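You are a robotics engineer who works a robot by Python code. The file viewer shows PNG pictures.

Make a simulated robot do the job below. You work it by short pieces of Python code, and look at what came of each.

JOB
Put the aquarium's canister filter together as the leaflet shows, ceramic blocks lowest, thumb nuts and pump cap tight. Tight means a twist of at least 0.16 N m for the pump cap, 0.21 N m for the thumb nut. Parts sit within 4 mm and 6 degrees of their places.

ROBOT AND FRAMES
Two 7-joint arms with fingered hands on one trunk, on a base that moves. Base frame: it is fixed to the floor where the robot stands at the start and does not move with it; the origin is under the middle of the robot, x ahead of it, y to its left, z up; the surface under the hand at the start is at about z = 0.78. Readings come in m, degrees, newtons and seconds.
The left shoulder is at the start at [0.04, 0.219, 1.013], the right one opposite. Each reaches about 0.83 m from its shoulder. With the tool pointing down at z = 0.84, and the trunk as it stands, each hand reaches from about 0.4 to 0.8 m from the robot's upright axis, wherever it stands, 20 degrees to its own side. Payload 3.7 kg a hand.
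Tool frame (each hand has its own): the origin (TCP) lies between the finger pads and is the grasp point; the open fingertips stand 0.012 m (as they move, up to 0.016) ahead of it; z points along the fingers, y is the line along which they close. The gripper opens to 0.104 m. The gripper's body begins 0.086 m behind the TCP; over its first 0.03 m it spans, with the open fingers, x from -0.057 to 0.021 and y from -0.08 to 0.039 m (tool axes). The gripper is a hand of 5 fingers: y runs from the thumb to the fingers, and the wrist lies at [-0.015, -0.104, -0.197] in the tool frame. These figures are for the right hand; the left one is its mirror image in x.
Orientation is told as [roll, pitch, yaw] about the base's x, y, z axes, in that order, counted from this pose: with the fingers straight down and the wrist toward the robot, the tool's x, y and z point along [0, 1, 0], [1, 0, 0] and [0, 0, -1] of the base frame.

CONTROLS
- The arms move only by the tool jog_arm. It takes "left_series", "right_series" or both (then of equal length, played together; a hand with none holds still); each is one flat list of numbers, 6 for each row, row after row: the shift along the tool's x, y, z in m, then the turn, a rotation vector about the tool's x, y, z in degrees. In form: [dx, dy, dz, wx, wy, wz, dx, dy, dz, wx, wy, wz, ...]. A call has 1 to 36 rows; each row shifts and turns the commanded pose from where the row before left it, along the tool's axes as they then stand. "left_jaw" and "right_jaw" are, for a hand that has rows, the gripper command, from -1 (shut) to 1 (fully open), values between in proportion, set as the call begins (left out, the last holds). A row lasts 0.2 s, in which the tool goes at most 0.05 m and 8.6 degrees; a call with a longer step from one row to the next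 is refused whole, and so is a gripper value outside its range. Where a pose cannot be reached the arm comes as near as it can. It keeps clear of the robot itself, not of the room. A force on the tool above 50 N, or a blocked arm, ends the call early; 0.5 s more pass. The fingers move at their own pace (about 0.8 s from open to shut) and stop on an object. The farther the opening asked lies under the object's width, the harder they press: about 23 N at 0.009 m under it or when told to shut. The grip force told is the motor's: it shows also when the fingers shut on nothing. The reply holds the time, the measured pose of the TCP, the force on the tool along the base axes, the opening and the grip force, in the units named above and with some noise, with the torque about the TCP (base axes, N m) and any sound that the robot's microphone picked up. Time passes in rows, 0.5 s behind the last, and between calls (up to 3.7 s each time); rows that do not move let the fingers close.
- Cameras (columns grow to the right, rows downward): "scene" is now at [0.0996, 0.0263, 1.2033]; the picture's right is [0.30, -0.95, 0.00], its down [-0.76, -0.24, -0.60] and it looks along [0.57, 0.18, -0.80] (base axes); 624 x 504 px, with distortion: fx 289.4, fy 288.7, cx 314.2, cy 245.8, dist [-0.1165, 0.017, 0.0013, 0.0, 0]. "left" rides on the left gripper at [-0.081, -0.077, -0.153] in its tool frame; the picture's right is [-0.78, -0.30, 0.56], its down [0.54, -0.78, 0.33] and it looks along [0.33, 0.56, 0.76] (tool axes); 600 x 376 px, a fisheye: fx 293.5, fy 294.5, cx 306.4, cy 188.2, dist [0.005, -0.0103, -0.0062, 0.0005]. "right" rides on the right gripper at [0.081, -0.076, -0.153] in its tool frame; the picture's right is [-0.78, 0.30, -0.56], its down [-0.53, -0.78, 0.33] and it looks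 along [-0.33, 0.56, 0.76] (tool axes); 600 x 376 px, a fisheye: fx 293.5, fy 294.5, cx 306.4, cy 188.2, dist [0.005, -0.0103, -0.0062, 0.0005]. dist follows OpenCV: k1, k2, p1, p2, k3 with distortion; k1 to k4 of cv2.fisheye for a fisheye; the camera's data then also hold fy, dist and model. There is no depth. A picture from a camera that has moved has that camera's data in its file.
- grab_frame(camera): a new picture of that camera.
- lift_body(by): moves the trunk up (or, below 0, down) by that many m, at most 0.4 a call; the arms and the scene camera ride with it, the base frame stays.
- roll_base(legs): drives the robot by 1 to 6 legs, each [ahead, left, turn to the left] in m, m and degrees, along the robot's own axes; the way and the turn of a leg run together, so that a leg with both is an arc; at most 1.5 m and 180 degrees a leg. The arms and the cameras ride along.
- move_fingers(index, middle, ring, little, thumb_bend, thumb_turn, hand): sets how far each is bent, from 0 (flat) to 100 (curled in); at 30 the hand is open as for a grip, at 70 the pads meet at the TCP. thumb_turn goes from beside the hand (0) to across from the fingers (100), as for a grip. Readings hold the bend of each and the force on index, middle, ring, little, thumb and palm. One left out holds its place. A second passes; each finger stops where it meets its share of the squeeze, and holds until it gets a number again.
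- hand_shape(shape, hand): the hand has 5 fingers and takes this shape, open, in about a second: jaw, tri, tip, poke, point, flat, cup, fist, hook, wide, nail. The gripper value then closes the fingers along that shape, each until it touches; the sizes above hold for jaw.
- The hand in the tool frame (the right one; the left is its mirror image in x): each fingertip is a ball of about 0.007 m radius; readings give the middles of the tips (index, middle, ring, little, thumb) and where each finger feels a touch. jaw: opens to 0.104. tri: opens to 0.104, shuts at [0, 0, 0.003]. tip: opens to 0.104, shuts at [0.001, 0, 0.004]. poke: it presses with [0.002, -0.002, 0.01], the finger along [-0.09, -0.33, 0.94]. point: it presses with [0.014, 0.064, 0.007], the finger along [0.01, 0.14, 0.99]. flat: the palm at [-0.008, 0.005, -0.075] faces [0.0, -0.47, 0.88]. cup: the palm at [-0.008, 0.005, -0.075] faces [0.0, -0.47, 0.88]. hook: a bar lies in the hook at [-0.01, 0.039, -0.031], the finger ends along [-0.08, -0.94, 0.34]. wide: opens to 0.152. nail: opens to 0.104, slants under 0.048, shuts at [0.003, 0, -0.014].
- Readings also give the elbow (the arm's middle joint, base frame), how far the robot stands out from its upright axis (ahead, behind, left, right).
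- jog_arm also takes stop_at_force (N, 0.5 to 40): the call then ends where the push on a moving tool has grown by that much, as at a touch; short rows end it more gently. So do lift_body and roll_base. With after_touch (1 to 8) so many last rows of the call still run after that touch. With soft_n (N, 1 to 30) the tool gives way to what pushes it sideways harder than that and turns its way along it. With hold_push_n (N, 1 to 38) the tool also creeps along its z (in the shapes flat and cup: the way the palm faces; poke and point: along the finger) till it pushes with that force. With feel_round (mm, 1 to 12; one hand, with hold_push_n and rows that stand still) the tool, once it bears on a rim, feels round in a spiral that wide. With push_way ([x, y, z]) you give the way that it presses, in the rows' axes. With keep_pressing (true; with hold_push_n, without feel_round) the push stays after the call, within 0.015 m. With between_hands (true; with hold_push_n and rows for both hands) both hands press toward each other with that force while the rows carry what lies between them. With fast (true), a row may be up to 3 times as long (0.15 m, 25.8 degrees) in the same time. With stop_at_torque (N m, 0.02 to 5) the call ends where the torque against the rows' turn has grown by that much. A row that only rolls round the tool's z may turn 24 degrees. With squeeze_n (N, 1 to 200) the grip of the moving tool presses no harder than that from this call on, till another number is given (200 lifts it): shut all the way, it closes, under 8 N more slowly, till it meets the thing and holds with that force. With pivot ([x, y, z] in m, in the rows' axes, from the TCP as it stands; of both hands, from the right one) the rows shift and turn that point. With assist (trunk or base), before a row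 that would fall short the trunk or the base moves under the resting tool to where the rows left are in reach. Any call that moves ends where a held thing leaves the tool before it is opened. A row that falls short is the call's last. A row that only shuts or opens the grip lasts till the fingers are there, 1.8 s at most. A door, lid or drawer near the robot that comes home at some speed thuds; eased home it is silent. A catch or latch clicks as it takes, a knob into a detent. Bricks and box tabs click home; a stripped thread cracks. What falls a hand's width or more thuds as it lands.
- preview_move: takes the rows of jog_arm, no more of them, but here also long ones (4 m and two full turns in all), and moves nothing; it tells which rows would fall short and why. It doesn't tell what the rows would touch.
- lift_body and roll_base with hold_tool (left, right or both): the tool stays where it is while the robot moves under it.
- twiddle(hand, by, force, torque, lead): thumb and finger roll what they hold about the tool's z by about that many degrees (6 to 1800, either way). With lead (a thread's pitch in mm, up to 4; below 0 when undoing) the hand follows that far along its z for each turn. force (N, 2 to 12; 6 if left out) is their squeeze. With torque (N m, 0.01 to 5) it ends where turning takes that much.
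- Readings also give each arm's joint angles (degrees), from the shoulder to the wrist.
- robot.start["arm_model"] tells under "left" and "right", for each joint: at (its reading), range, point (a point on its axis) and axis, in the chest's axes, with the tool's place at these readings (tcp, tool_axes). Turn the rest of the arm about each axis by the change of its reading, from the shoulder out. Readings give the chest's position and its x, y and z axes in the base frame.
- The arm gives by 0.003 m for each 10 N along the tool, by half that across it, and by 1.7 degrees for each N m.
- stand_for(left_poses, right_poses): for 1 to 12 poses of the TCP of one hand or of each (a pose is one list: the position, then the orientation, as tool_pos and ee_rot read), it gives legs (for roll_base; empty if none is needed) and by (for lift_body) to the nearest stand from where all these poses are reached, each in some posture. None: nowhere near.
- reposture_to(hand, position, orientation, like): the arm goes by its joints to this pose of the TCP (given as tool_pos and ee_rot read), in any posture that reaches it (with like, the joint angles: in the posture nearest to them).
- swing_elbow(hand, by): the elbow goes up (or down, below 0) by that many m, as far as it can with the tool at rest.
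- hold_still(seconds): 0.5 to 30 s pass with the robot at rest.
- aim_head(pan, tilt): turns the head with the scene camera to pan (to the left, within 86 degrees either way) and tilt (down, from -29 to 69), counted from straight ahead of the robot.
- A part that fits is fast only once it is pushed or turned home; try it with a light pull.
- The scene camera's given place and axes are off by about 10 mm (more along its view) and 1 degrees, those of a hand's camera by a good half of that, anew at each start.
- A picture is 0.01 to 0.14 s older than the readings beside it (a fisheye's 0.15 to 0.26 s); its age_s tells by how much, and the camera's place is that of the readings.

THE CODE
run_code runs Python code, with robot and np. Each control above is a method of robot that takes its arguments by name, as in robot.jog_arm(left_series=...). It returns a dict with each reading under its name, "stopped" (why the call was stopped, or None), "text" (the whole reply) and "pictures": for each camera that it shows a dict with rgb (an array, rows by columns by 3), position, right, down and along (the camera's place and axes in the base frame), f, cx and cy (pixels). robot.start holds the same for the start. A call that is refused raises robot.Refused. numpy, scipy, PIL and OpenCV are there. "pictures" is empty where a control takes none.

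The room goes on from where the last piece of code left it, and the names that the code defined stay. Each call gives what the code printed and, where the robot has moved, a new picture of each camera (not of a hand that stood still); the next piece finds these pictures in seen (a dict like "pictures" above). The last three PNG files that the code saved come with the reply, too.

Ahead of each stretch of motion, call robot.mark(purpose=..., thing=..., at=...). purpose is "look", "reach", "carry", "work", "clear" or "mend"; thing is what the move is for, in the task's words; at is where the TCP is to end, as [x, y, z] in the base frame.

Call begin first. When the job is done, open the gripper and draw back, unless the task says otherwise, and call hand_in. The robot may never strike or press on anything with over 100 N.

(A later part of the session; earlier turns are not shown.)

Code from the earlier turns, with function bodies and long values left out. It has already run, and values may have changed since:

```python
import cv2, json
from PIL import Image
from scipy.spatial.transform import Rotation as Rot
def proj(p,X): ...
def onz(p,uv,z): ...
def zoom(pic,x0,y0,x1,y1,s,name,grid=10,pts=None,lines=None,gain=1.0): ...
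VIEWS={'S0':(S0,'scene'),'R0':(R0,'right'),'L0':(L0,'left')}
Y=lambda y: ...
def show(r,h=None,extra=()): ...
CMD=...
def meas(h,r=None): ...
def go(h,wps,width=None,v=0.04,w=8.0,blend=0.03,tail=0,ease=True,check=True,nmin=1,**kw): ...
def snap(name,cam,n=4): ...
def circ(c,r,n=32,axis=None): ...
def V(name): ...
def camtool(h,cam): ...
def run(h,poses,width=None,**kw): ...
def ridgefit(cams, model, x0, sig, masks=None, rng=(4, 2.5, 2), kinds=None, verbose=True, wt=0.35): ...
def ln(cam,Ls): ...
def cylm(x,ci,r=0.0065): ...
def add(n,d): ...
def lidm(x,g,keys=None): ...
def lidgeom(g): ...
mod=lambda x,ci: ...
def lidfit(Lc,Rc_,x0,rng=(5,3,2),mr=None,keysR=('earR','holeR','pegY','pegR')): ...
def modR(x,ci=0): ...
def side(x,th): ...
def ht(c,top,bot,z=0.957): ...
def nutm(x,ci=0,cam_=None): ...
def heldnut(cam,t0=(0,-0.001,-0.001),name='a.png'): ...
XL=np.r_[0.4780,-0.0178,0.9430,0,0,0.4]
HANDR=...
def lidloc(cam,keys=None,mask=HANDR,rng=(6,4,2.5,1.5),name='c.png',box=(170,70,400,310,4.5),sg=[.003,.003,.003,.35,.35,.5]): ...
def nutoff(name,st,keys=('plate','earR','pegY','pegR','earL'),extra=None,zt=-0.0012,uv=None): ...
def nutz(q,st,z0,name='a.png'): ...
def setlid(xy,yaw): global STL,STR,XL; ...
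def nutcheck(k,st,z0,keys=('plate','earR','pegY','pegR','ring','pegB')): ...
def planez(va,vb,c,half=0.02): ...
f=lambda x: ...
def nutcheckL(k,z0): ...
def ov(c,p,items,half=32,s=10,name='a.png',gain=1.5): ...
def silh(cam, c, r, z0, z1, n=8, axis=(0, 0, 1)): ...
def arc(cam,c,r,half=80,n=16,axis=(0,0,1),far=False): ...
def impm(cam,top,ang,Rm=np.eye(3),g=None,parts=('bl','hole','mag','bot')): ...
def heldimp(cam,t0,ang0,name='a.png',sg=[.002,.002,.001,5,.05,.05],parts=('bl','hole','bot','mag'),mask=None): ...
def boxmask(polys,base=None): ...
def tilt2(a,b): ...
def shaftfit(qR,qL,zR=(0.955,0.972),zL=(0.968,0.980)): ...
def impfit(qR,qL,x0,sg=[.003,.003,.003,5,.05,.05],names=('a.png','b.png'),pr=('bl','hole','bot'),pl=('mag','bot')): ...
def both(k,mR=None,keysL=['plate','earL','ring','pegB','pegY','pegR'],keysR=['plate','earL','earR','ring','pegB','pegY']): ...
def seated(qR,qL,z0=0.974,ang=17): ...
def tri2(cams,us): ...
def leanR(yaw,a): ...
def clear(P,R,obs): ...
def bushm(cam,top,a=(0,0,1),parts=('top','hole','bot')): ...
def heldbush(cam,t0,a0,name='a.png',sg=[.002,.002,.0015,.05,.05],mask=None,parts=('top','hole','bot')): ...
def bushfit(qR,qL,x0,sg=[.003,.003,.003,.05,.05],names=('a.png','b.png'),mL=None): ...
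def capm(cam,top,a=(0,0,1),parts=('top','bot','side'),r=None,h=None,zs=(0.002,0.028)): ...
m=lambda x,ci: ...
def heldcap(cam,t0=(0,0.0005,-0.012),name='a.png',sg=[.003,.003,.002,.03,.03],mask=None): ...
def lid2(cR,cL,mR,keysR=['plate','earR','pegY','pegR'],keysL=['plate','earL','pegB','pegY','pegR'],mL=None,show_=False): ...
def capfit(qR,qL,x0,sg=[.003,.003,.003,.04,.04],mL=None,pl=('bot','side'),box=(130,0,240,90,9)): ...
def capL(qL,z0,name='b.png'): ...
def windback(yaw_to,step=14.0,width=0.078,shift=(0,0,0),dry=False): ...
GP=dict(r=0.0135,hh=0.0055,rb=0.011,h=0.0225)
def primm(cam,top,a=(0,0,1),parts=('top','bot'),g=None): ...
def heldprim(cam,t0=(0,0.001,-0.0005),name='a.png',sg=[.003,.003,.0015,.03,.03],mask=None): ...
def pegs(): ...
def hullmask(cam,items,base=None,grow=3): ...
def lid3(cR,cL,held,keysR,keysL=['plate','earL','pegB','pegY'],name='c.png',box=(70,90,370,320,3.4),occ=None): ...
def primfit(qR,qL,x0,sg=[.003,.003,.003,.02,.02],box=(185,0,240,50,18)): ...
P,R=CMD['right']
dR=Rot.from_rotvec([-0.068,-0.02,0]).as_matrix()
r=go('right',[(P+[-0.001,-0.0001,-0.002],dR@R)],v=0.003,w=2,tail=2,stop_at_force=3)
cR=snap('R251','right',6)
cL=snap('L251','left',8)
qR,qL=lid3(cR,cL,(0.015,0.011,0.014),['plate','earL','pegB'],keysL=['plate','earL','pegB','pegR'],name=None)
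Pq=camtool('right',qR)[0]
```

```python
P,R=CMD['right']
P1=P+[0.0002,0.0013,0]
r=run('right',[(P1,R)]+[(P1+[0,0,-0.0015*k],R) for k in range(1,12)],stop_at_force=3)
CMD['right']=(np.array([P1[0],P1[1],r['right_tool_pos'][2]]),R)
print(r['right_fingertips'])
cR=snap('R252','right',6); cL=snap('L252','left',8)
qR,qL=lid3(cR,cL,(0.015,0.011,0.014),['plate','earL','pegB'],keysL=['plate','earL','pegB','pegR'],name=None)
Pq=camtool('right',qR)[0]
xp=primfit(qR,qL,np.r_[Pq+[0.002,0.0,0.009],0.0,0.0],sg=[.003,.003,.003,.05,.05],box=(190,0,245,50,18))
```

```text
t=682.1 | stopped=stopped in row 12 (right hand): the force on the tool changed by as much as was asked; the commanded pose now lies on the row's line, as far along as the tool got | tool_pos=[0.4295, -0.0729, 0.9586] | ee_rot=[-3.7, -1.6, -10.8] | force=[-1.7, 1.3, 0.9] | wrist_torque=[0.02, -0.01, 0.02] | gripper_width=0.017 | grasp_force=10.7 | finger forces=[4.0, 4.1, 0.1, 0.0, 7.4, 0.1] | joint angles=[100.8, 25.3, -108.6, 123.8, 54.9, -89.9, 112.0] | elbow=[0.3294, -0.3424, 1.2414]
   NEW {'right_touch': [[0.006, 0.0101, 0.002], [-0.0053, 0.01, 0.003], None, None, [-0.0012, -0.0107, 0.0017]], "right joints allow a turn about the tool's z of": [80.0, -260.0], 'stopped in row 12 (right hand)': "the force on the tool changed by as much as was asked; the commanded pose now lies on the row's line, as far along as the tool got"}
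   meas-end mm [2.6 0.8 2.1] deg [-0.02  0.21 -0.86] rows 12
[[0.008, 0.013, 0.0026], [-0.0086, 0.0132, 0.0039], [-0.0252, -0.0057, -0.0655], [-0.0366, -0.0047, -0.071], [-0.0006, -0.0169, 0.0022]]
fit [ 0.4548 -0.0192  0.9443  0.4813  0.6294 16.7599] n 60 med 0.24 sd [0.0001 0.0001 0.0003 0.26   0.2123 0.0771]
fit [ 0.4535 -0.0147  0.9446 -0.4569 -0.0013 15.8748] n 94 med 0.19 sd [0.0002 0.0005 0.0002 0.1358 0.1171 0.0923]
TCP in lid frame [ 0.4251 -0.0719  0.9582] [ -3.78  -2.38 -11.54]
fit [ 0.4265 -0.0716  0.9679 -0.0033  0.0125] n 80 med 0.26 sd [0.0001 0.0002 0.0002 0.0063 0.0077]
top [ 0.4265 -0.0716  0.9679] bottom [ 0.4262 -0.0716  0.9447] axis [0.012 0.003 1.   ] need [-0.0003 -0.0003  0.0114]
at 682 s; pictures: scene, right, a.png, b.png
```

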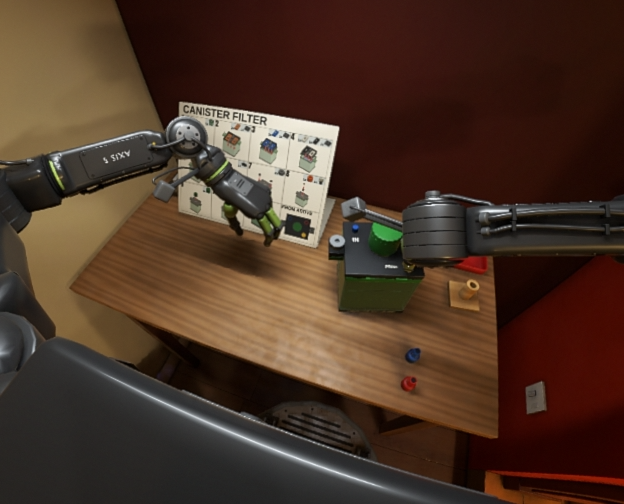

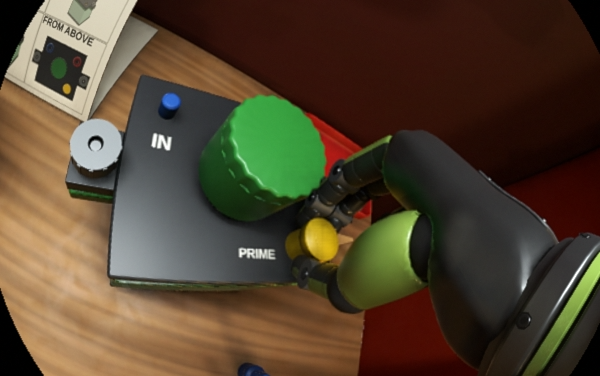

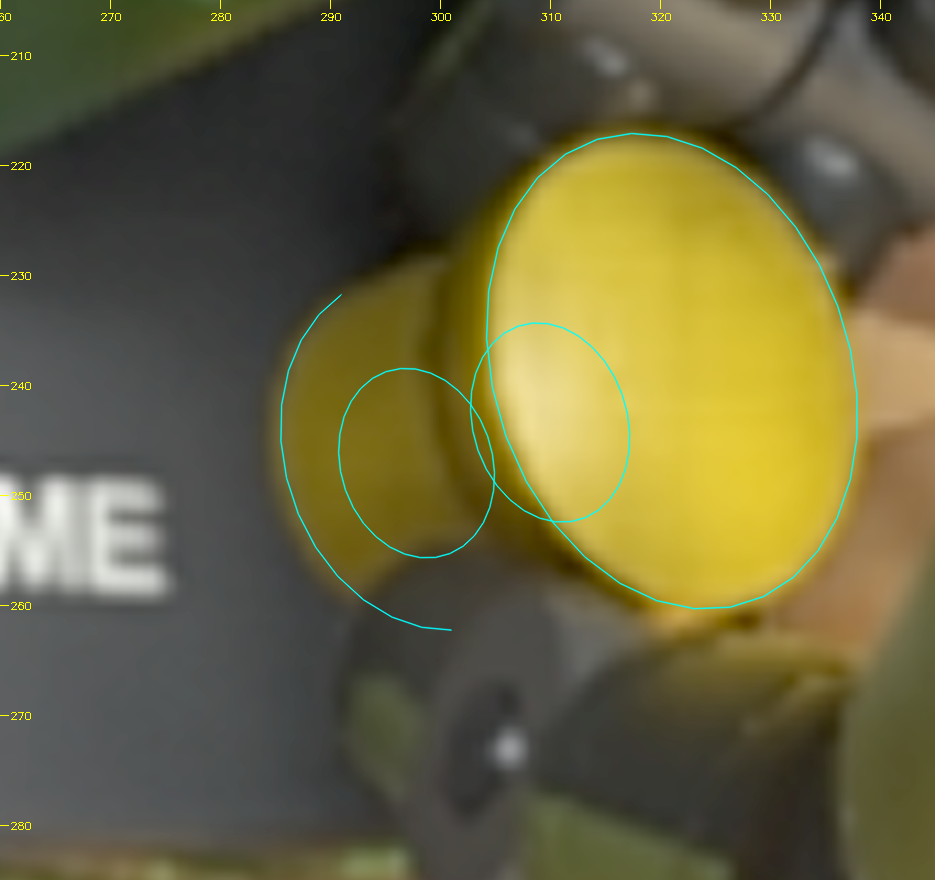

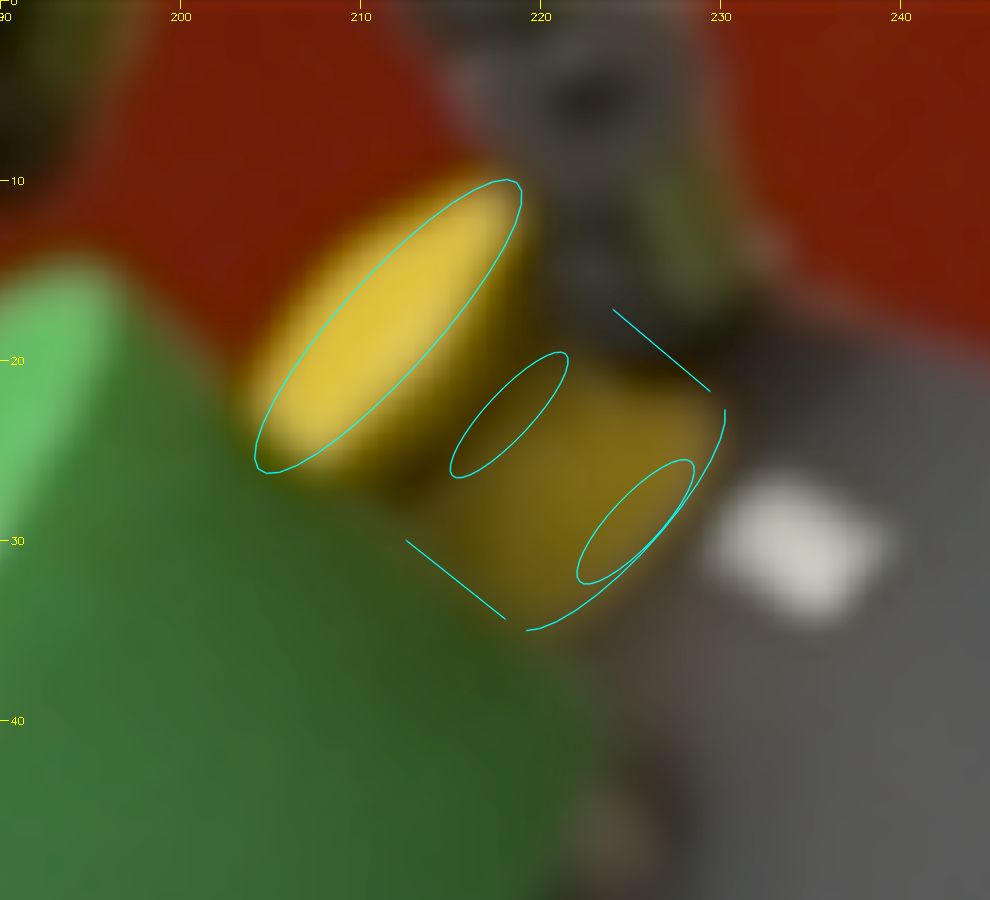

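```python
robot.mark(purpose='work',thing='yellow primer',at=[0.427,-0.073,0.956])
R=CMD['right'][1]; down=[float(v) for v in R.T@np.array([0,0,-1.0])]
sh=R.T@np.array([-0.0007,0.0004,0])
r=robot.jog_arm(right_series=[float(sh[0]),float(sh[1]),float(sh[2]),0,0,0]+[0.]*6*7,right_jaw=-1,squeeze_n=16,hold_push_n=9,push_way=down); show(r,'right',['right_fingertips'])
CMD['right']=(meas('right',r)[0],R)
cR=snap('R253','right',6); cL=snap('L253','left',8)
qR,qL=lid3(cR,cL,(0.015,0.011,0.014),['plate','earL','pegB'],keysL=['plate','earL','pegB','pegR'],name=None)
xp=primfit(qR,qL,np.r_[0.426,-0.0716,0.967,0.0,0.0],sg=[.003,.003,.003,.05,.05],box=(190,0,245,50,18))
```

```text
t=683.8 | stopped=None | tool_pos=[0.428, -0.0738, 0.9561] | ee_rot=[-3.5, -1.9, -10.9] | force=[-2.3, -1.3, 9.8] | wrist_torque=[-0.01, 0.05, -0.01] | gripper_width=0.0168 | grasp_force=15.9 | finger forces=[7.9, 9.6, 0.0, 0.0, 15.3, 0.0] | joint angles=[100.4, 25.2, -108.8, 123.6, 54.3, -89.9, 112.2] | elbow=[0.33, -0.3379, 1.235] | fingertips=[[0.0084, 0.0123, 0.0033], [-0.0081, 0.0121, 0.0035], [-0.0252, -0.0057, -0.0655], [-0.0366, -0.0047, -0.071], [-0.0007, -0.0161, 0.0024]]
   NEW {'left_mean force': [-0.1, -0.1, -0.25], 'right_mean force': [-2.94, -1.48, 9.03], 'right_touch': [[0.0065, 0.009, 0.0026], [-0.0052, 0.0092, 0.0042], None, None, [-0.0022, -0.0093, 0.0016]], "right joints allow a turn about the tool's z of": [100.0, -260.0]}
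fit [ 0.454  -0.0183  0.9438  0.676   0.7537 16.7066] n 61 med 0.22 sd [0.0001 0.0001 0.0003 0.2546 0.2048 0.074 ]
fit [ 0.4535 -0.0147  0.9446 -0.5124 -0.0972 16.1159] n 95 med 0.16 sd [0.0002 0.0005 0.0002 0.1299 0.1149 0.0952]
TCP in lid frame [ 0.4252 -0.0718  0.9567] [ -3.91  -2.79 -11.59]
fit [ 0.4263 -0.0716  0.9676 -0.0002  0.0025] n 80 med 0.33 sd [0.0001 0.0002 0.0002 0.0064 0.0085]
top [ 0.4263 -0.0716  0.9676] bottom [ 0.4262 -0.0716  0.9444] axis [0.003 0.    1.   ] need [-0.0004 -0.0004  0.0117]
at 684 s; pictures: scene, a.png, b.png
```

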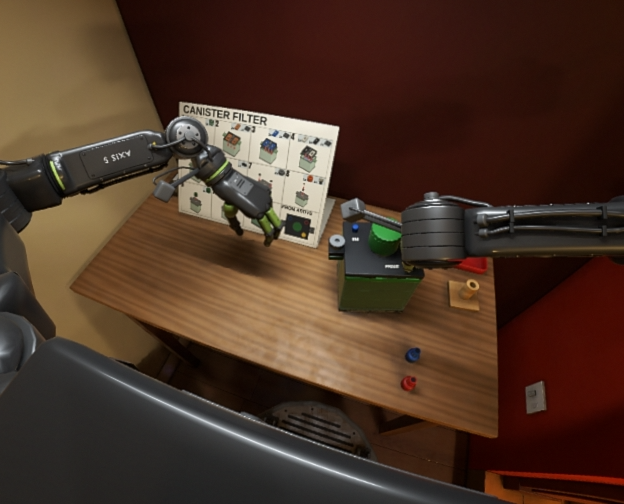

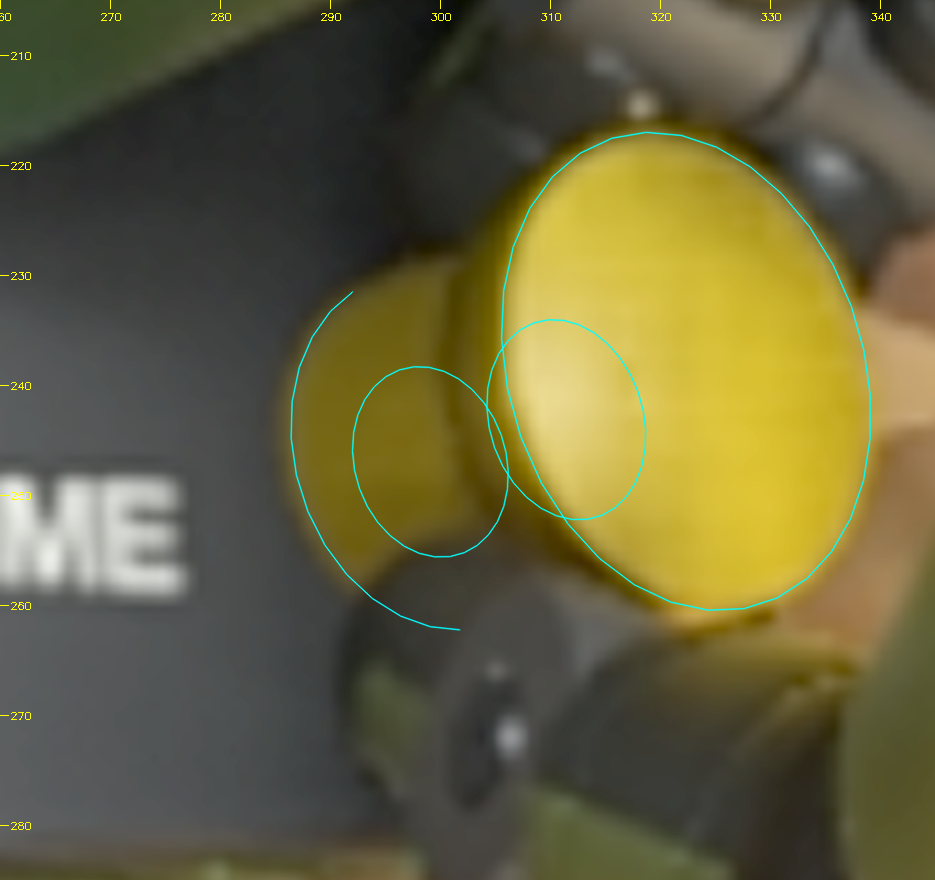

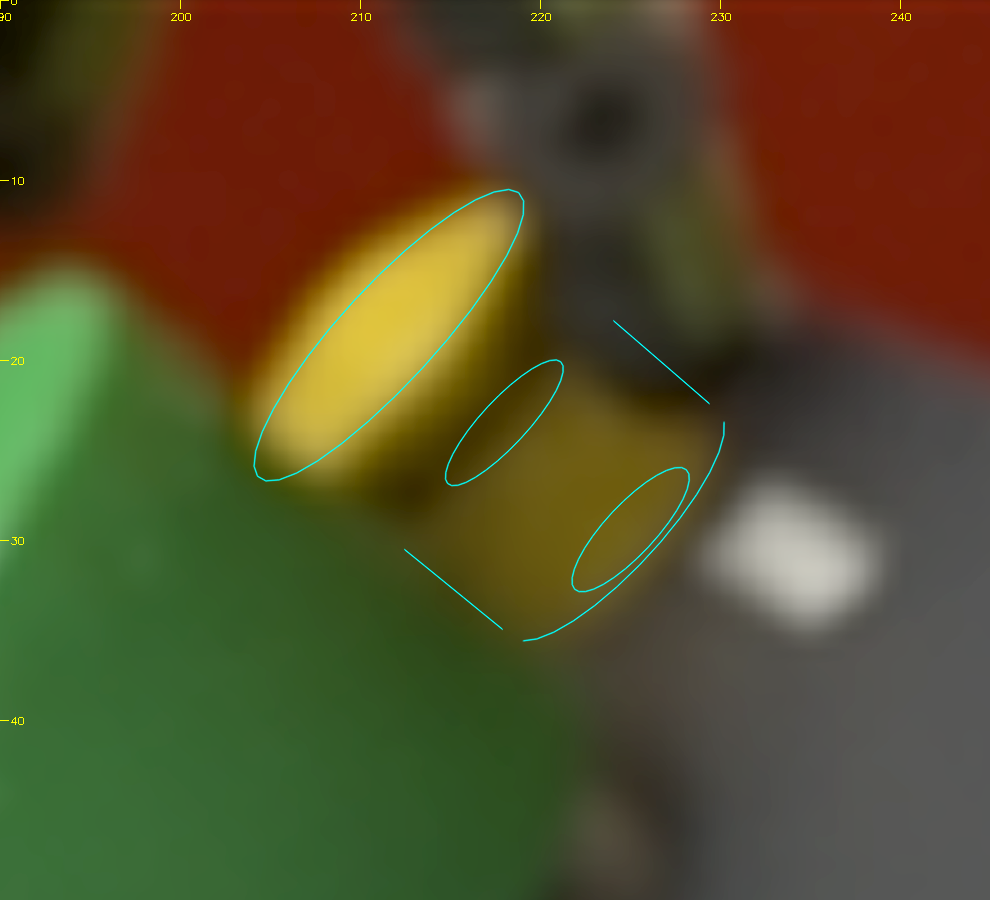

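```python
sh=R.T@np.array([-0.0006,-0.0003,0])
r=robot.jog_arm(right_series=[float(sh[0]),float(sh[1]),float(sh[2]),0,0,0]+[0.]*6*6,right_jaw=-1,squeeze_n=22,hold_push_n=14,push_way=down); show(r,'right',['right_fingertips'])
CMD['right']=(meas('right',r)[0],R)
cR=snap('R254','right',6); cL=snap('L254','left',8)
qR,qL=lid3(cR,cL,(0.015,0.011,0.014),['plate','earL','pegB'],keysL=['plate','earL','pegB','pegR'],name=None)
xp=primfit(qR,qL,np.r_[0.426,-0.0716,0.967,0.0,0.0],sg=[.003,.003,.003,.05,.05],box=(190,0,245,50,18))
```

```text
t=685.4 | stopped=None | tool_pos=[0.428, -0.0748, 0.9571] | ee_rot=[-3.5, -2.3, -10.7] | force=[-3.1, -1.5, 15.0] | wrist_torque=[-0.03, -0.01, 0.02] | gripper_width=0.015 | grasp_force=22.1 | finger forces=[10.5, 8.9, 0.1, 0.0, 21.4, 0.0] | joint angles=[100.1, 25.2, -109.0, 123.8, 53.5, -89.9, 112.4] | elbow=[0.3313, -0.3364, 1.2326] | fingertips=[[0.008, 0.0107, 0.0028], [-0.0099, 0.0103, 0.0027], [-0.0252, -0.0057, -0.0655], [-0.0366, -0.0047, -0.071], [-0.0007, -0.0161, 0.0024]]
   NEW {'left_mean force': [-0.16, -0.13, -0.02], 'right_mean force': [-3.74, -0.4, 13.11], 'right_touch': [[0.0061, 0.0087, 0.0029], [-0.0071, 0.0079, 0.003], None, None, [-0.0008, -0.011, 0.0014]], "right joints allow a turn about the tool's z of": [70.0, -260.0], 'heard': 'snap'}
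fit [ 0.4544 -0.0184  0.9454  0.6522  0.6187 16.7961] n 59 med 0.23 sd [0.0001 0.0001 0.0004 0.2542 0.2066 0.0729]
fit [ 0.4529 -0.0154  0.9444 -0.473   0.0187 16.071 ] n 93 med 0.22 sd [0.0002 0.0005 0.0002 0.1624 0.1221 0.1043]
TCP in lid frame [ 0.4249 -0.0714  0.9554] [ -3.88  -3.03 -11.5 ]
fit [ 0.4257 -0.0715  0.9668 -0.0111 -0.0044] n 82 med 0.38 sd [0.0001 0.0002 0.0002 0.0061 0.0088]
top [ 0.4257 -0.0715  0.9668] bottom [ 0.4258 -0.0718  0.9436] axis [-0.004  0.011  1.   ] need [ 0.0001 -0.0002  0.0125]
at 685 s; pictures: scene, a.png, b.png
```

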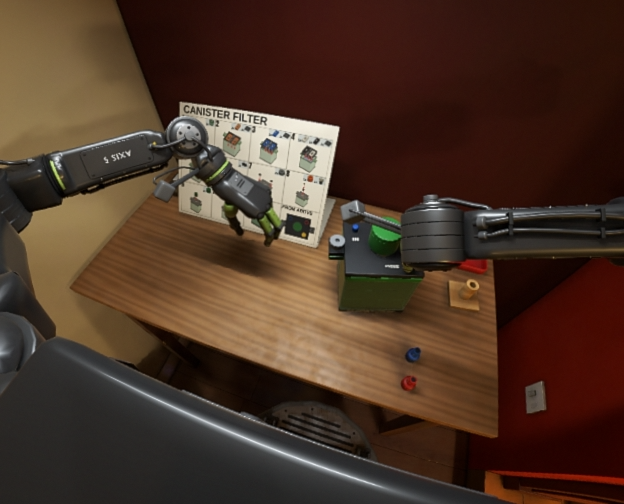

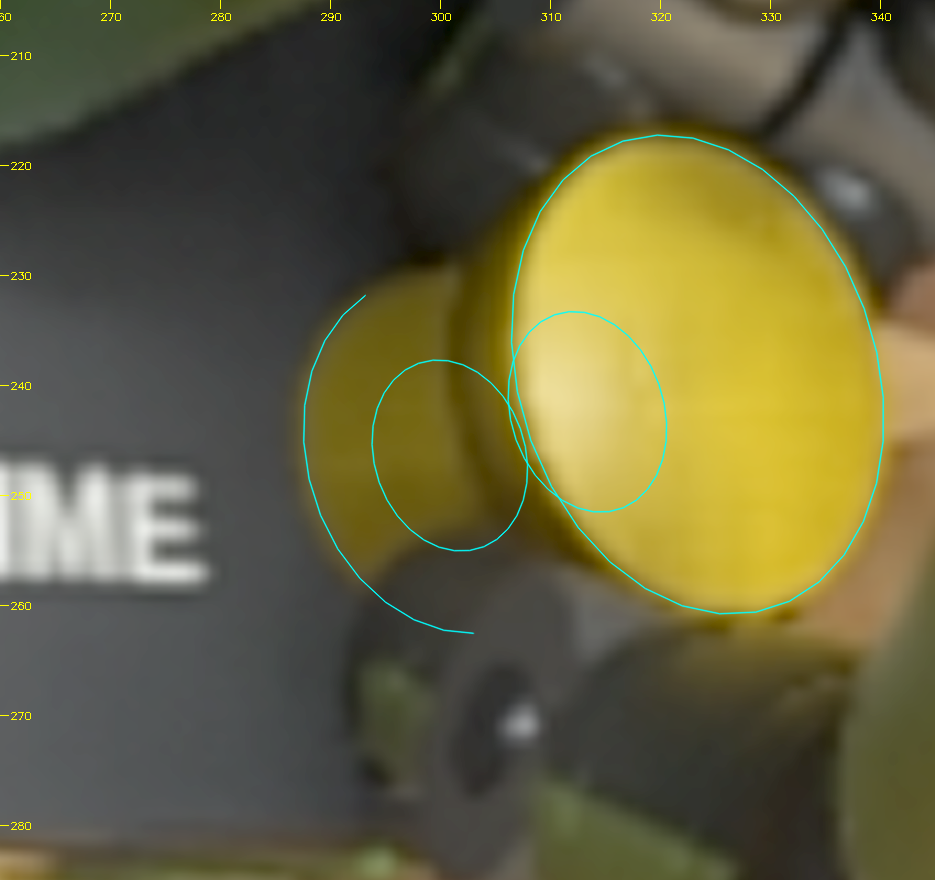

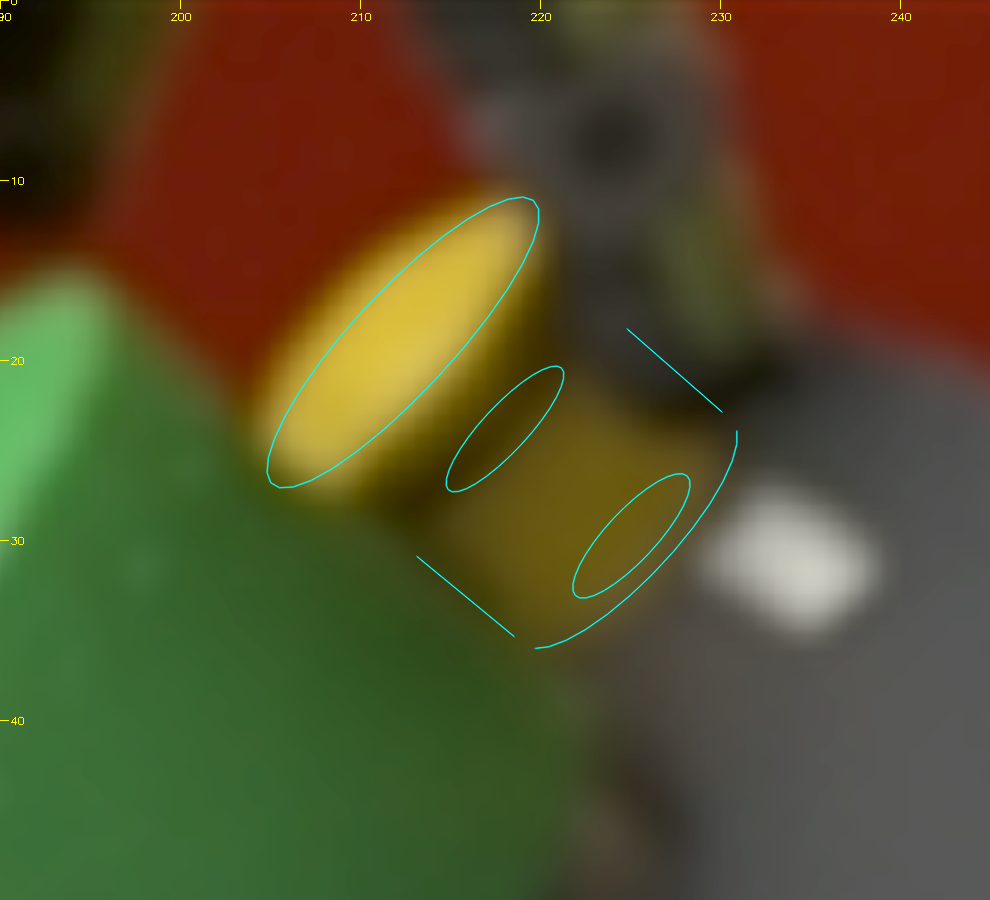

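```python
robot.mark(purpose='clear',thing='yellow primer',at=[0.427,-0.073,1.02])
P,R=CMD['right']
r=run('right',[(P+[-0.0003,0,0.002],R),(P+[-0.0006,0,0.004],R),(P+[-0.0008,0,0.006],R),(P+[-0.0008,0,0.006],R)],squeeze_n=12)
# meanwhile: was the bush really down on the impeller?
c=V('R226'); q=lidloc(c,keys=['plate','earL','earR','ring','pegB','pegY','pegR'],mask=HANDR,name=None)
ax=XL[:2]
xr=ridgefit(q,lambda x,ci:[(arc(q,[x[0],x[1],0.9659],0.0238,half=120,n=40),0),(arc(q,[x[0],x[1],0.9659],0.016,half=120,n=30),0)],ax,[.001,.001],HANDR,rng=(2,1.5))
def bl(x,ci):
    L=[]
    for k in range(6):
        d=np.array([np.cos(np.radians(x[1]+60*k)),np.sin(np.radians(x[1]+60*k)),0]); L.append((np.array([np.r_[xr,x[0]]+d*r_ for r_ in np.linspace(0.0085,0.0135,6)]),1))
    return L
mk=hullmask(q,[(ax,0.0078,0.975,0.9865)],HANDR,1)
for a0 in (5,20,35,50):
    xb_=ridgefit(q,bl,[0.9745,a0],[.002,10],mk,rng=(4,2.5,1.5))
```

```text
t=686.6 | stopped=None | tool_pos=[0.4275, -0.0737, 0.9585] | ee_rot=[-3.5, -2.0, -10.9] | force=[-0.1, -0.9, 2.8] | wrist_torque=[-0.01, -0.05, 0.02] | gripper_width=0.0155 | grasp_force=12.1 | finger forces=[6.6, 6.8, 0.0, 0.0, 10.4, 0.0] | joint angles=[100.2, 25.3, -108.6, 124.2, 53.9, -90.5, 112.5] | elbow=[0.3305, -0.3361, 1.2384]
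   NEW {'right_touch': [[0.0062, 0.0096, 0.0031], [-0.0054, 0.0093, 0.003], None, None, [0.0001, -0.0095, 0.0009]], "right joints allow a turn about the tool's z of": [100.0, -260.0]}
   meas-end mm [ 0.3  1.1 -4.6] deg [ 0.1  -0.22 -0.95] rows 4
fit [ 0.4533 -0.0179  0.9477  0.2196  0.233  16.1862] n 152 med 0.25 sd [0.0001 0.0001 0.0002 0.1115 0.1149 0.077 ]
fit [ 0.4522 -0.0177] n 66 med 0.25 sd [0.0001 0.0001]
fit [ 0.9745 13.3189] n 18 med 0.13 sd [0.0001 0.3822]
fit [ 0.9745 13.3407] n 18 med 0.13 sd [0.0001 0.3825]
fit [ 0.9758 34.1243] n 6 med 0.07 sd [0.0002 0.7259]
fit [ 0.9795 62.7572] n 6 med 0.23 sd [0.0003 0.7226]
at 687 s; pictures: scene
```

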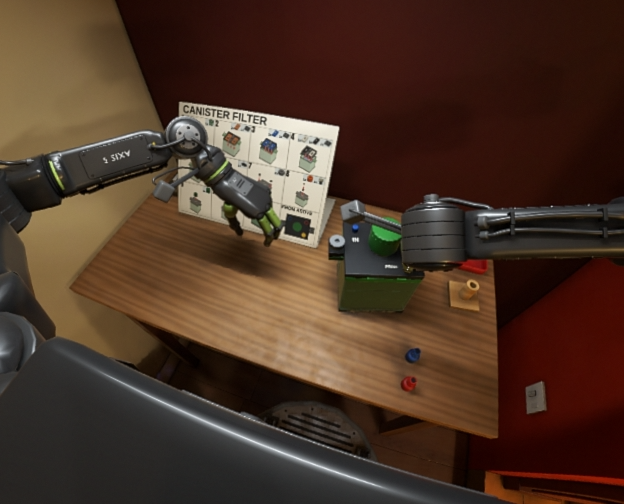

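```python
def bm2(cam,x,a=(0,0,1)):
    top=x[:3]; return [(circ(top,x[3],32),0),(circ(top,x[5],14),0),(arc(cam,top-np.array([0,0,x[4]]),x[3],half=75,n=16),0)]+[(l,0) for l in silh(cam,top-np.array([0,0,x[4]]),x[3],0.001,0.009,5)]
ims=[]
for n,x0,sg in [('R215',[0.2868,-0.179,0.7915],[.003,.003,.0002]),('R216',[0.2866,-0.179,0.7915],[.003,.003,.0002]),('R79',[0.2873,-0.178,0.7915],[.003,.003,.0002])]:
    c=V(n); x=ridgefit(c,lambda x,ci:bm2(c,x),np.r_[x0,0.0075,0.011,0.0028],sg+[.001,.002,.001],None,rng=(3,2,1.5))
    u=proj(c,np.array([x[:3]]))[0]; ims.append(zoom(c,u[0]-28,u[1]-22,u[0]+20,u[1]+26,10,None,10,gain=1.6,lines=ln(c,bm2(c,x)))[:479,:479])
x=ridgefit(q,lambda x,ci:bm2(q,x),np.r_[xr,0.986,0.0075,0.011,0.0028],[.0002,.0002,.002,.001,.002,.001],HANDR,rng=(3,2,1.5)); print('bottom z',x[2]-x[4])
u=proj(q,np.array([x[:3]]))[0]; ims.append(zoom(q,u[0]-28,u[1]-22,u[0]+20,u[1]+26,10,None,10,gain=1.6,lines=ln(q,bm2(q,x))+ln(q,bl([0.9745,13.3],0)))[:479,:479])
Image.fromarray(np.vstack([np.hstack(ims[:2]),np.hstack(ims[2:])])).save('a.png')
# side view by the right camera from the table, impeller already in
zoom(VIEWS['R219'][0],510,50,580,130,12,'b.png',10,gain=2.0)
zoom(VIEWS['R229'][0],545,135,600,205,14,'c.png',10,gain=2.0)
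```

```text
fit [ 0.2858 -0.1793  0.7915  0.0072  0.0108  0.0029] n 73 med 0.2 sd [0.0002 0.0001 0.0002 0.0001 0.0003 0.0001]
fit [ 0.2861 -0.1795  0.7915  0.0074  0.0106  0.0028] n 74 med 0.26 sd [0.0002 0.0001 0.0002 0.0001 0.0002 0.0001]
fit [ 0.2872 -0.1781  0.7915  0.0075  0.0102  0.0028] n 74 med 0.13 sd [0.     0.0001 0.0002 0.     0.0003 0.0001]
fit [ 0.4522 -0.0177  0.986   0.0073  0.01    0.0028] n 30 med 0.19 sd [0.0002 0.0001 0.0003 0.0001 0.0002 0.001 ]
bottom z 0.9760519189102476
at 687 s; pictures: a.png, b.png, c.png
```

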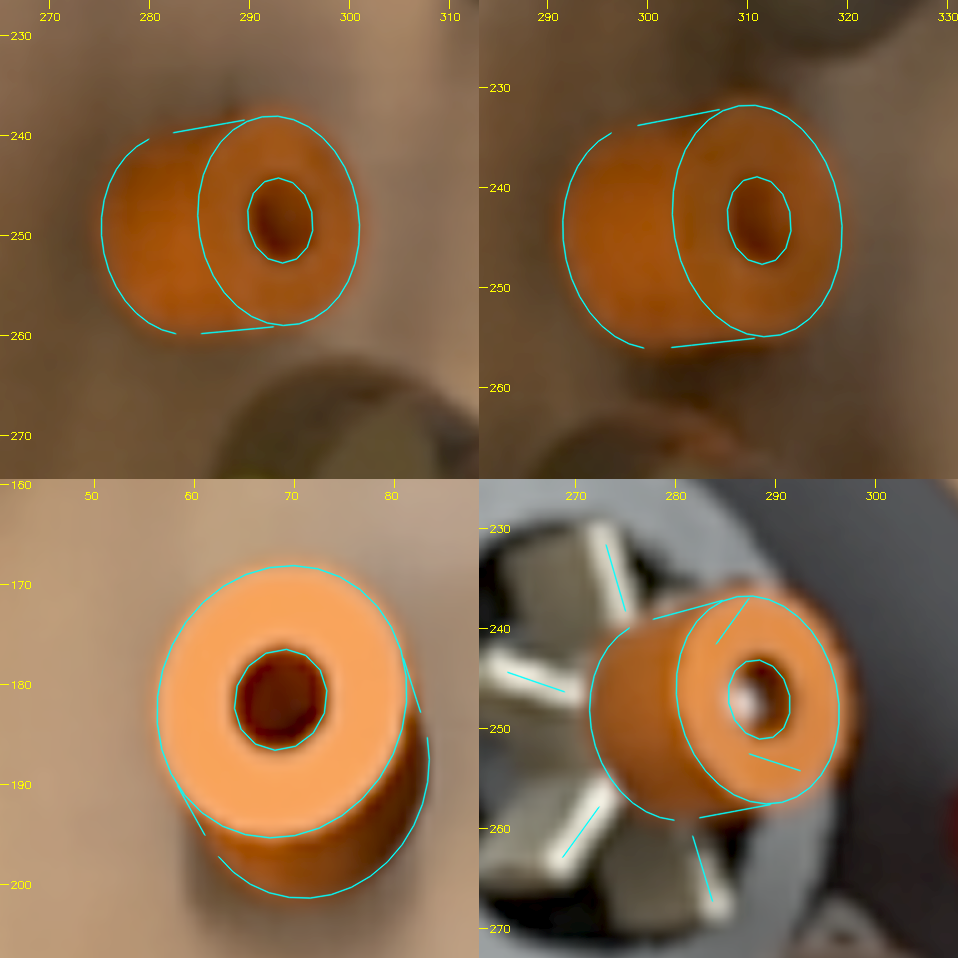

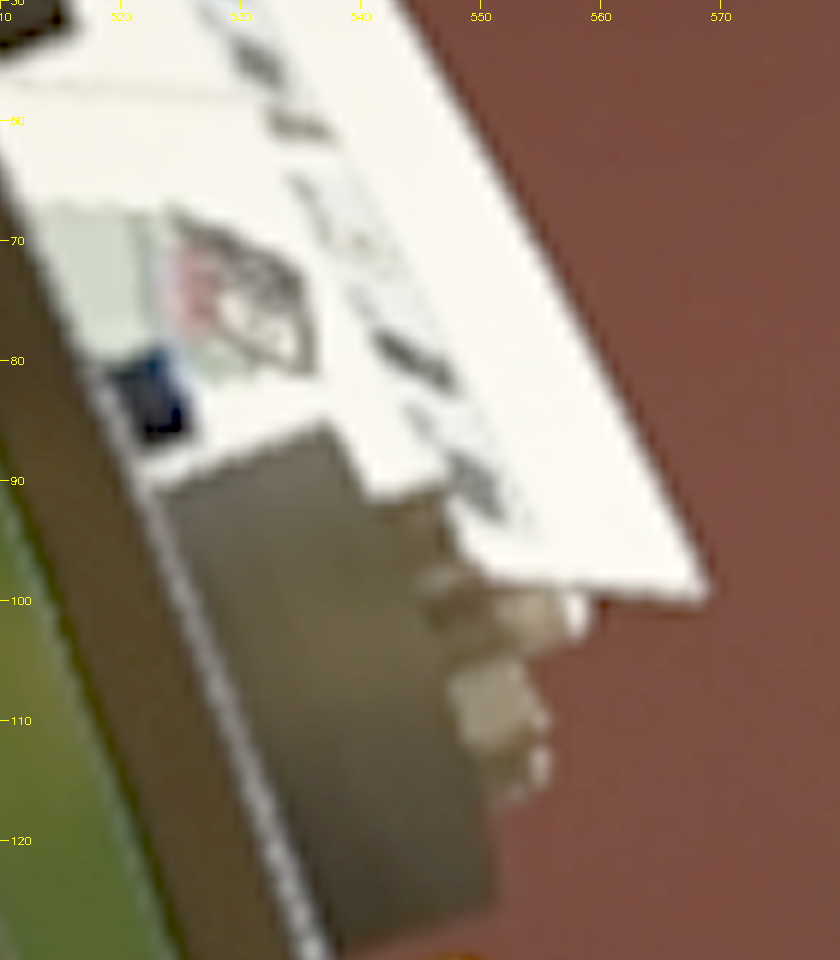

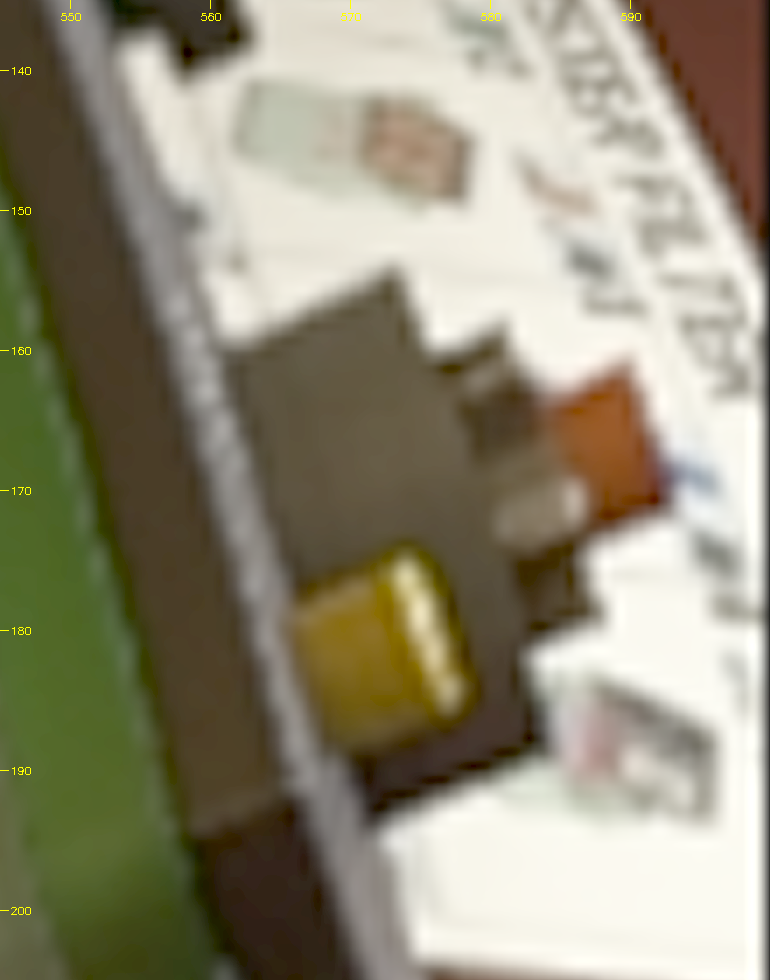

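```python
def rect(c,cen,half=0.028,z0=0.94,z1=0.995,res=0.0001):
    d=c['position'][:2]-cen[:2]; d/=np.linalg.norm(d); s=np.array([-d[1],d[0],0])
    a=np.arange(-half,half,res); z=np.arange(z1,z0,-res); A,Z=np.meshgrid(a,z)
    W=np.r_[cen[:2],0]+A[...,None]*s+Z[...,None]*np.array([0,0,1.])
    uv=proj(c,W.reshape(-1,3)).reshape(A.shape+(2,)).astype(np.float32)
    return cv2.remap(c['rgb'],uv[...,0],uv[...,1],cv2.INTER_CUBIC),a,z
ims=[]; RR={}
for n in ['R227','R228','R229']:
    c=V(n); im,a,z=rect(c,XL); RR[n]=(im,a,z); print(n,c['position'].round(3))
    ims.append((255*(im/255.)**(1/1.6)).astype(np.uint8))
Image.fromarray(np.hstack(ims)).save('a.png')
```

```text
R227 [ 0.228 -0.375  1.014]
R228 [ 0.228 -0.373  0.959]
R229 [ 0.228 -0.373  0.96 ]
at 687 s; pictures: a.png
```

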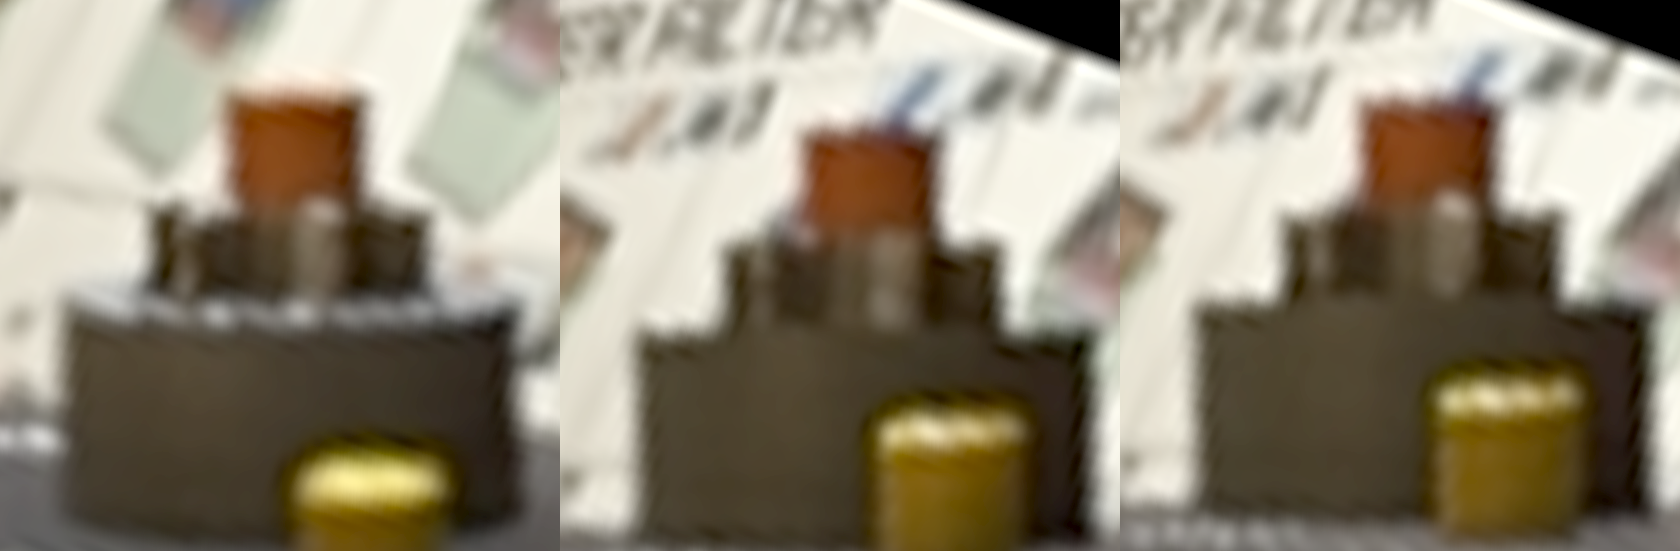

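```python
def hubblade(c,top,ang,mask=None,Rm=np.eye(3),name=None):
    def m(x,ci):
        L=[]
        for k in range(6):
            d=Rm@np.array([np.cos(np.radians(x[3]+60*k)),np.sin(np.radians(x[3]+60*k)),0]); L.append((np.array([x[:3]+d*r_ for r_ in np.linspace(0.008,0.0132,7)]),1))
        h=x[:3]+Rm[:,2]*x[4]
        L.append((circ(h,x[5],20,axis=Rm[:,2]),0)); return L
    x=ridgefit(c,m,np.r_[top,ang,0,0.003],[.002,.002,.0002,3,.002,.0005],mask,rng=(2.5,1.5,1.5))
    u=proj(c,np.array([x[:3]]))[0]
    return zoom(c,u[0]-26,u[1]-26,u[0]+26,u[1]+26,10,None,10,gain=1.0,lines=ln(c,m(x,0)))[:519,:519]
ims=[hubblade(V('R79'),[0.3024,-0.0874,0.811],49),hubblade(V('R77'),onz(V('R77'),(93,57),0.811),49)]
mk=boxmask([[(292,252),(340,252),(340,290),(288,290),(288,258)]])
for n in ['R209','R210']:
    c=V(n); ims.append(hubblade(c,onz(c,(312.7,243.4),1.017),16,mk))
Image.fromarray(np.vstack([np.hstack(ims[:2]),np.hstack(ims[2:])])).save('a.png')
c=V('R214'); a=zoom(c,255,225,315,280,9,None,10); c=V('R220'); b=zoom(c,250,215,310,270,9,None,10)
Image.fromarray(np.hstack([a,b])).save('b.png')
```

```text
fit [ 0.3024 -0.0874  0.811  49.4282  0.0001  0.0026] n 63 med 0.03 sd [0.     0.0002 0.0002 0.2387 0.0001 0.0001]
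fit [ 0.3024 -0.0862  0.811  49.5469  0.0001  0.0026] n 63 med 0.02 sd [0.0001 0.0002 0.0002 0.2475 0.0001 0.0001]
fit [ 0.4528 -0.0161  1.017  15.3207  0.0001  0.0026] n 50 med 0.08 sd [0.0002 0.0001 0.0002 0.3881 0.0002 0.0001]
fit [ 0.4519 -0.0196  1.017  16.1888  0.0003  0.0026] n 49 med 0.08 sd [0.0002 0.0001 0.0002 0.3572 0.0002 0.0001]
at 687 s; pictures: a.png, b.png
```

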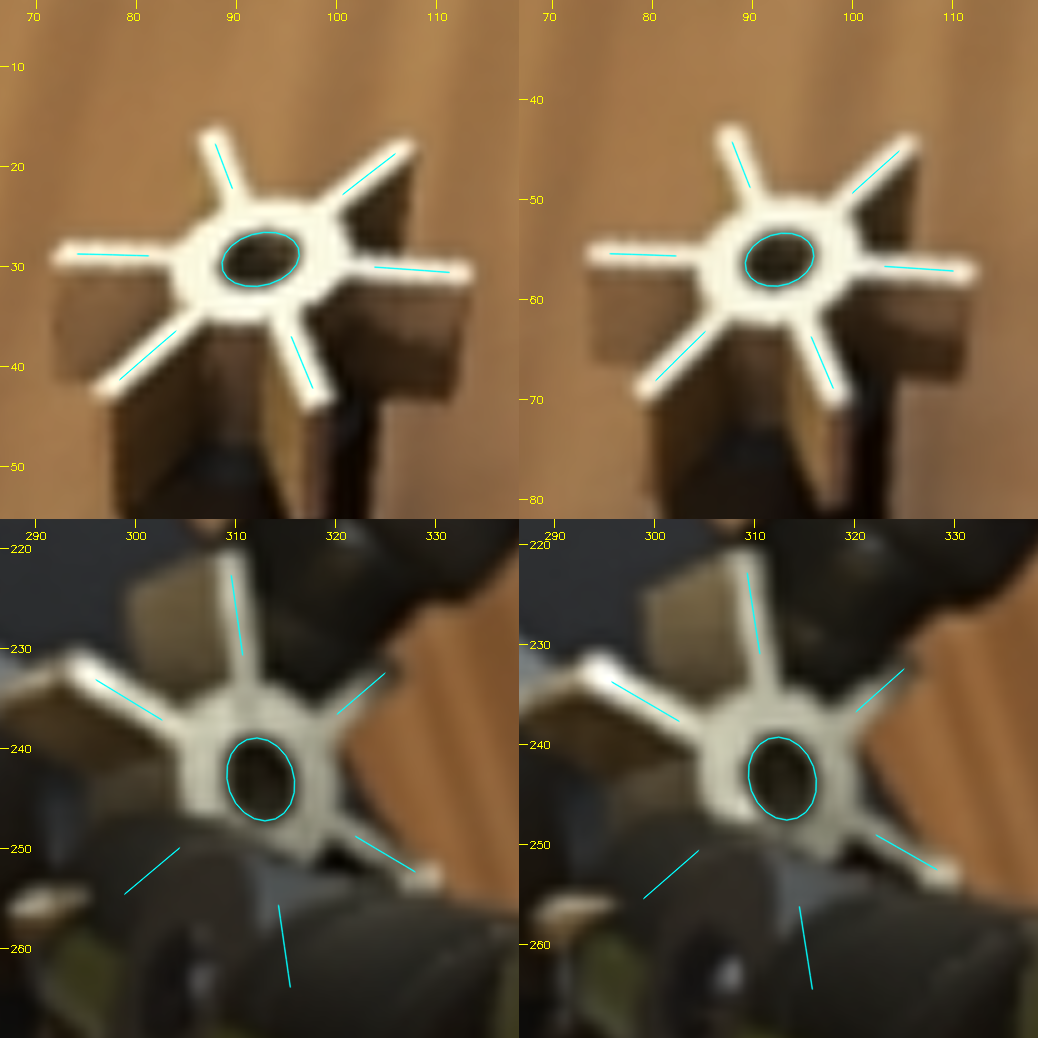

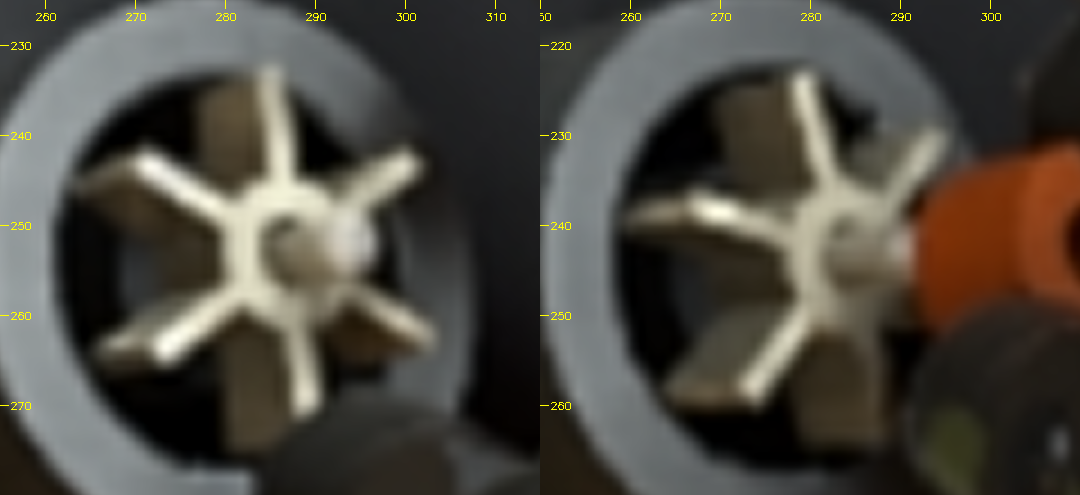

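```python
ims=[]
for n in ['R227','R228','R229']:
    c=V(n); u=proj(c,np.array([[XL[0],XL[1],0.977]]))[0].round().astype(int); print(n,u)
    sub=c['rgb'][u[1]-16:u[1]+17,u[0]-13:u[0]+14]; ims.append(cv2.resize(sub,None,fx=20,fy=20,interpolation=cv2.INTER_NEAREST))
    if n!='R227':
        print(c['rgb'][u[1]-8:u[1]+10,u[0]-7:u[0]+8,2])
Image.fromarray(np.hstack(ims)).save('a.png')
```

```text
R227 [552 181]
R228 [586 166]
[[199 207 206 206 207 208 207 172 124 111  90 111 190 181 107]
 [121 182 208 208 208 207 210 211 208 209 208 205 198 200 119]
 [ 42 115 196 209 211 209 210 212 216 213 215 212 201 207 175]
 [ 19  63 149 179 207 214 213 211 206 181 211 212 206 200 203]
 [ 39  48  76 110 163 200 201 170 120  94 184 212 210 198 209]
 [ 29  20  36  80  97 119 117  68  31  31 115 210 214 206 203]
 [ 10   7  26  65  49  41  31  10   6  10  79 209 219 213 202]
 [  7   7  24  62  29  12   6   6   7   9  54 163 215 217 208]
 [  8  10  13  27  15   8   7   6   7   9  20  86 189 208 205]
 [  8  10   9   9  13   9   8   6   6   8  11  55 155 200 212]
 [  9  13  17  20  21  11   8   6   3   5  10  33  89 143 180]
 [ 17  21  20  21  20  10   7   6   4   4   8  19  59 121 123]
 [ 19  18  17  22  28  18   6   5   4   3   5   9  76 188 159]
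 [ 18  20  24  35  45  35   7   5   4   3   3   3  69 191 207]
 [ 34  45  37  39  45  36  10   4   3   1   3  19  50 133 181]
 [ 47  51  36  33  34  33  13   1   2  22  55 100 127 175 169]
 [ 39  38  24  23  17  13  10  21  72 109 158 200 220 217 176]
 [ 25  24  11   7   0   0  29 109 192 209 220 225 227 221 180]]
R229 [586 166]
[[193 155 136 210 213 212 213 216 207 201 199 190 176 201 183]
 [103  59  77 201 216 213 213 215 217 219 220 217 214 202 207]
 [ 25  11  48 146 206 217 216 217 219 217 203 187 214 207 211]
 [ 15  28  40  83 162 208 219 220 209 165 111 111 210 216 205]
 [ 42  37  22  31  85 148 184 171 102  58  28  65 180 216 206]
 [ 26  14   6   6  27  70  82  61  19   6   9  27 109 216 216]
 [  7   7   5   5  12  28  19   6   4   6   9  12  79 213 221]
 [  4   7   6   8   7  13   9   6   5   6   8  11  60 175 214]
 [  5   7   6   7   7  15  11   8   7   7   7   9  27 106 209]
 [  6   8   9  13  16  21  15   8   8   6   6   8  11  72 189]
 [ 11  12  18  20  20  20  18   7   6   5   4   5  10  41 108]
 [ 17  17  21  20  18  22  30  28  10   5   3   4   8  22  61]
 [ 16  15  18  23  28  35  52  81  25   3   3   3   6  11  72]
 [ 16  16  28  34  39  41  53  96  30   3   2   0   4  12  79]
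 [ 15  20  38  37  39  40  44  63  18   0   3  28  57  91 125]
 [ 14  18  37  32  31  37  26  20  13  37  63 119 162 214 215]
 [ 14  14  15  16  18   8   2   5  56 138 171 216 229 234 225]
 [ 15  14  11   2   1   0   1  20 105 219 227 227 227 228 225]]
at 687 s; pictures: a.png
```

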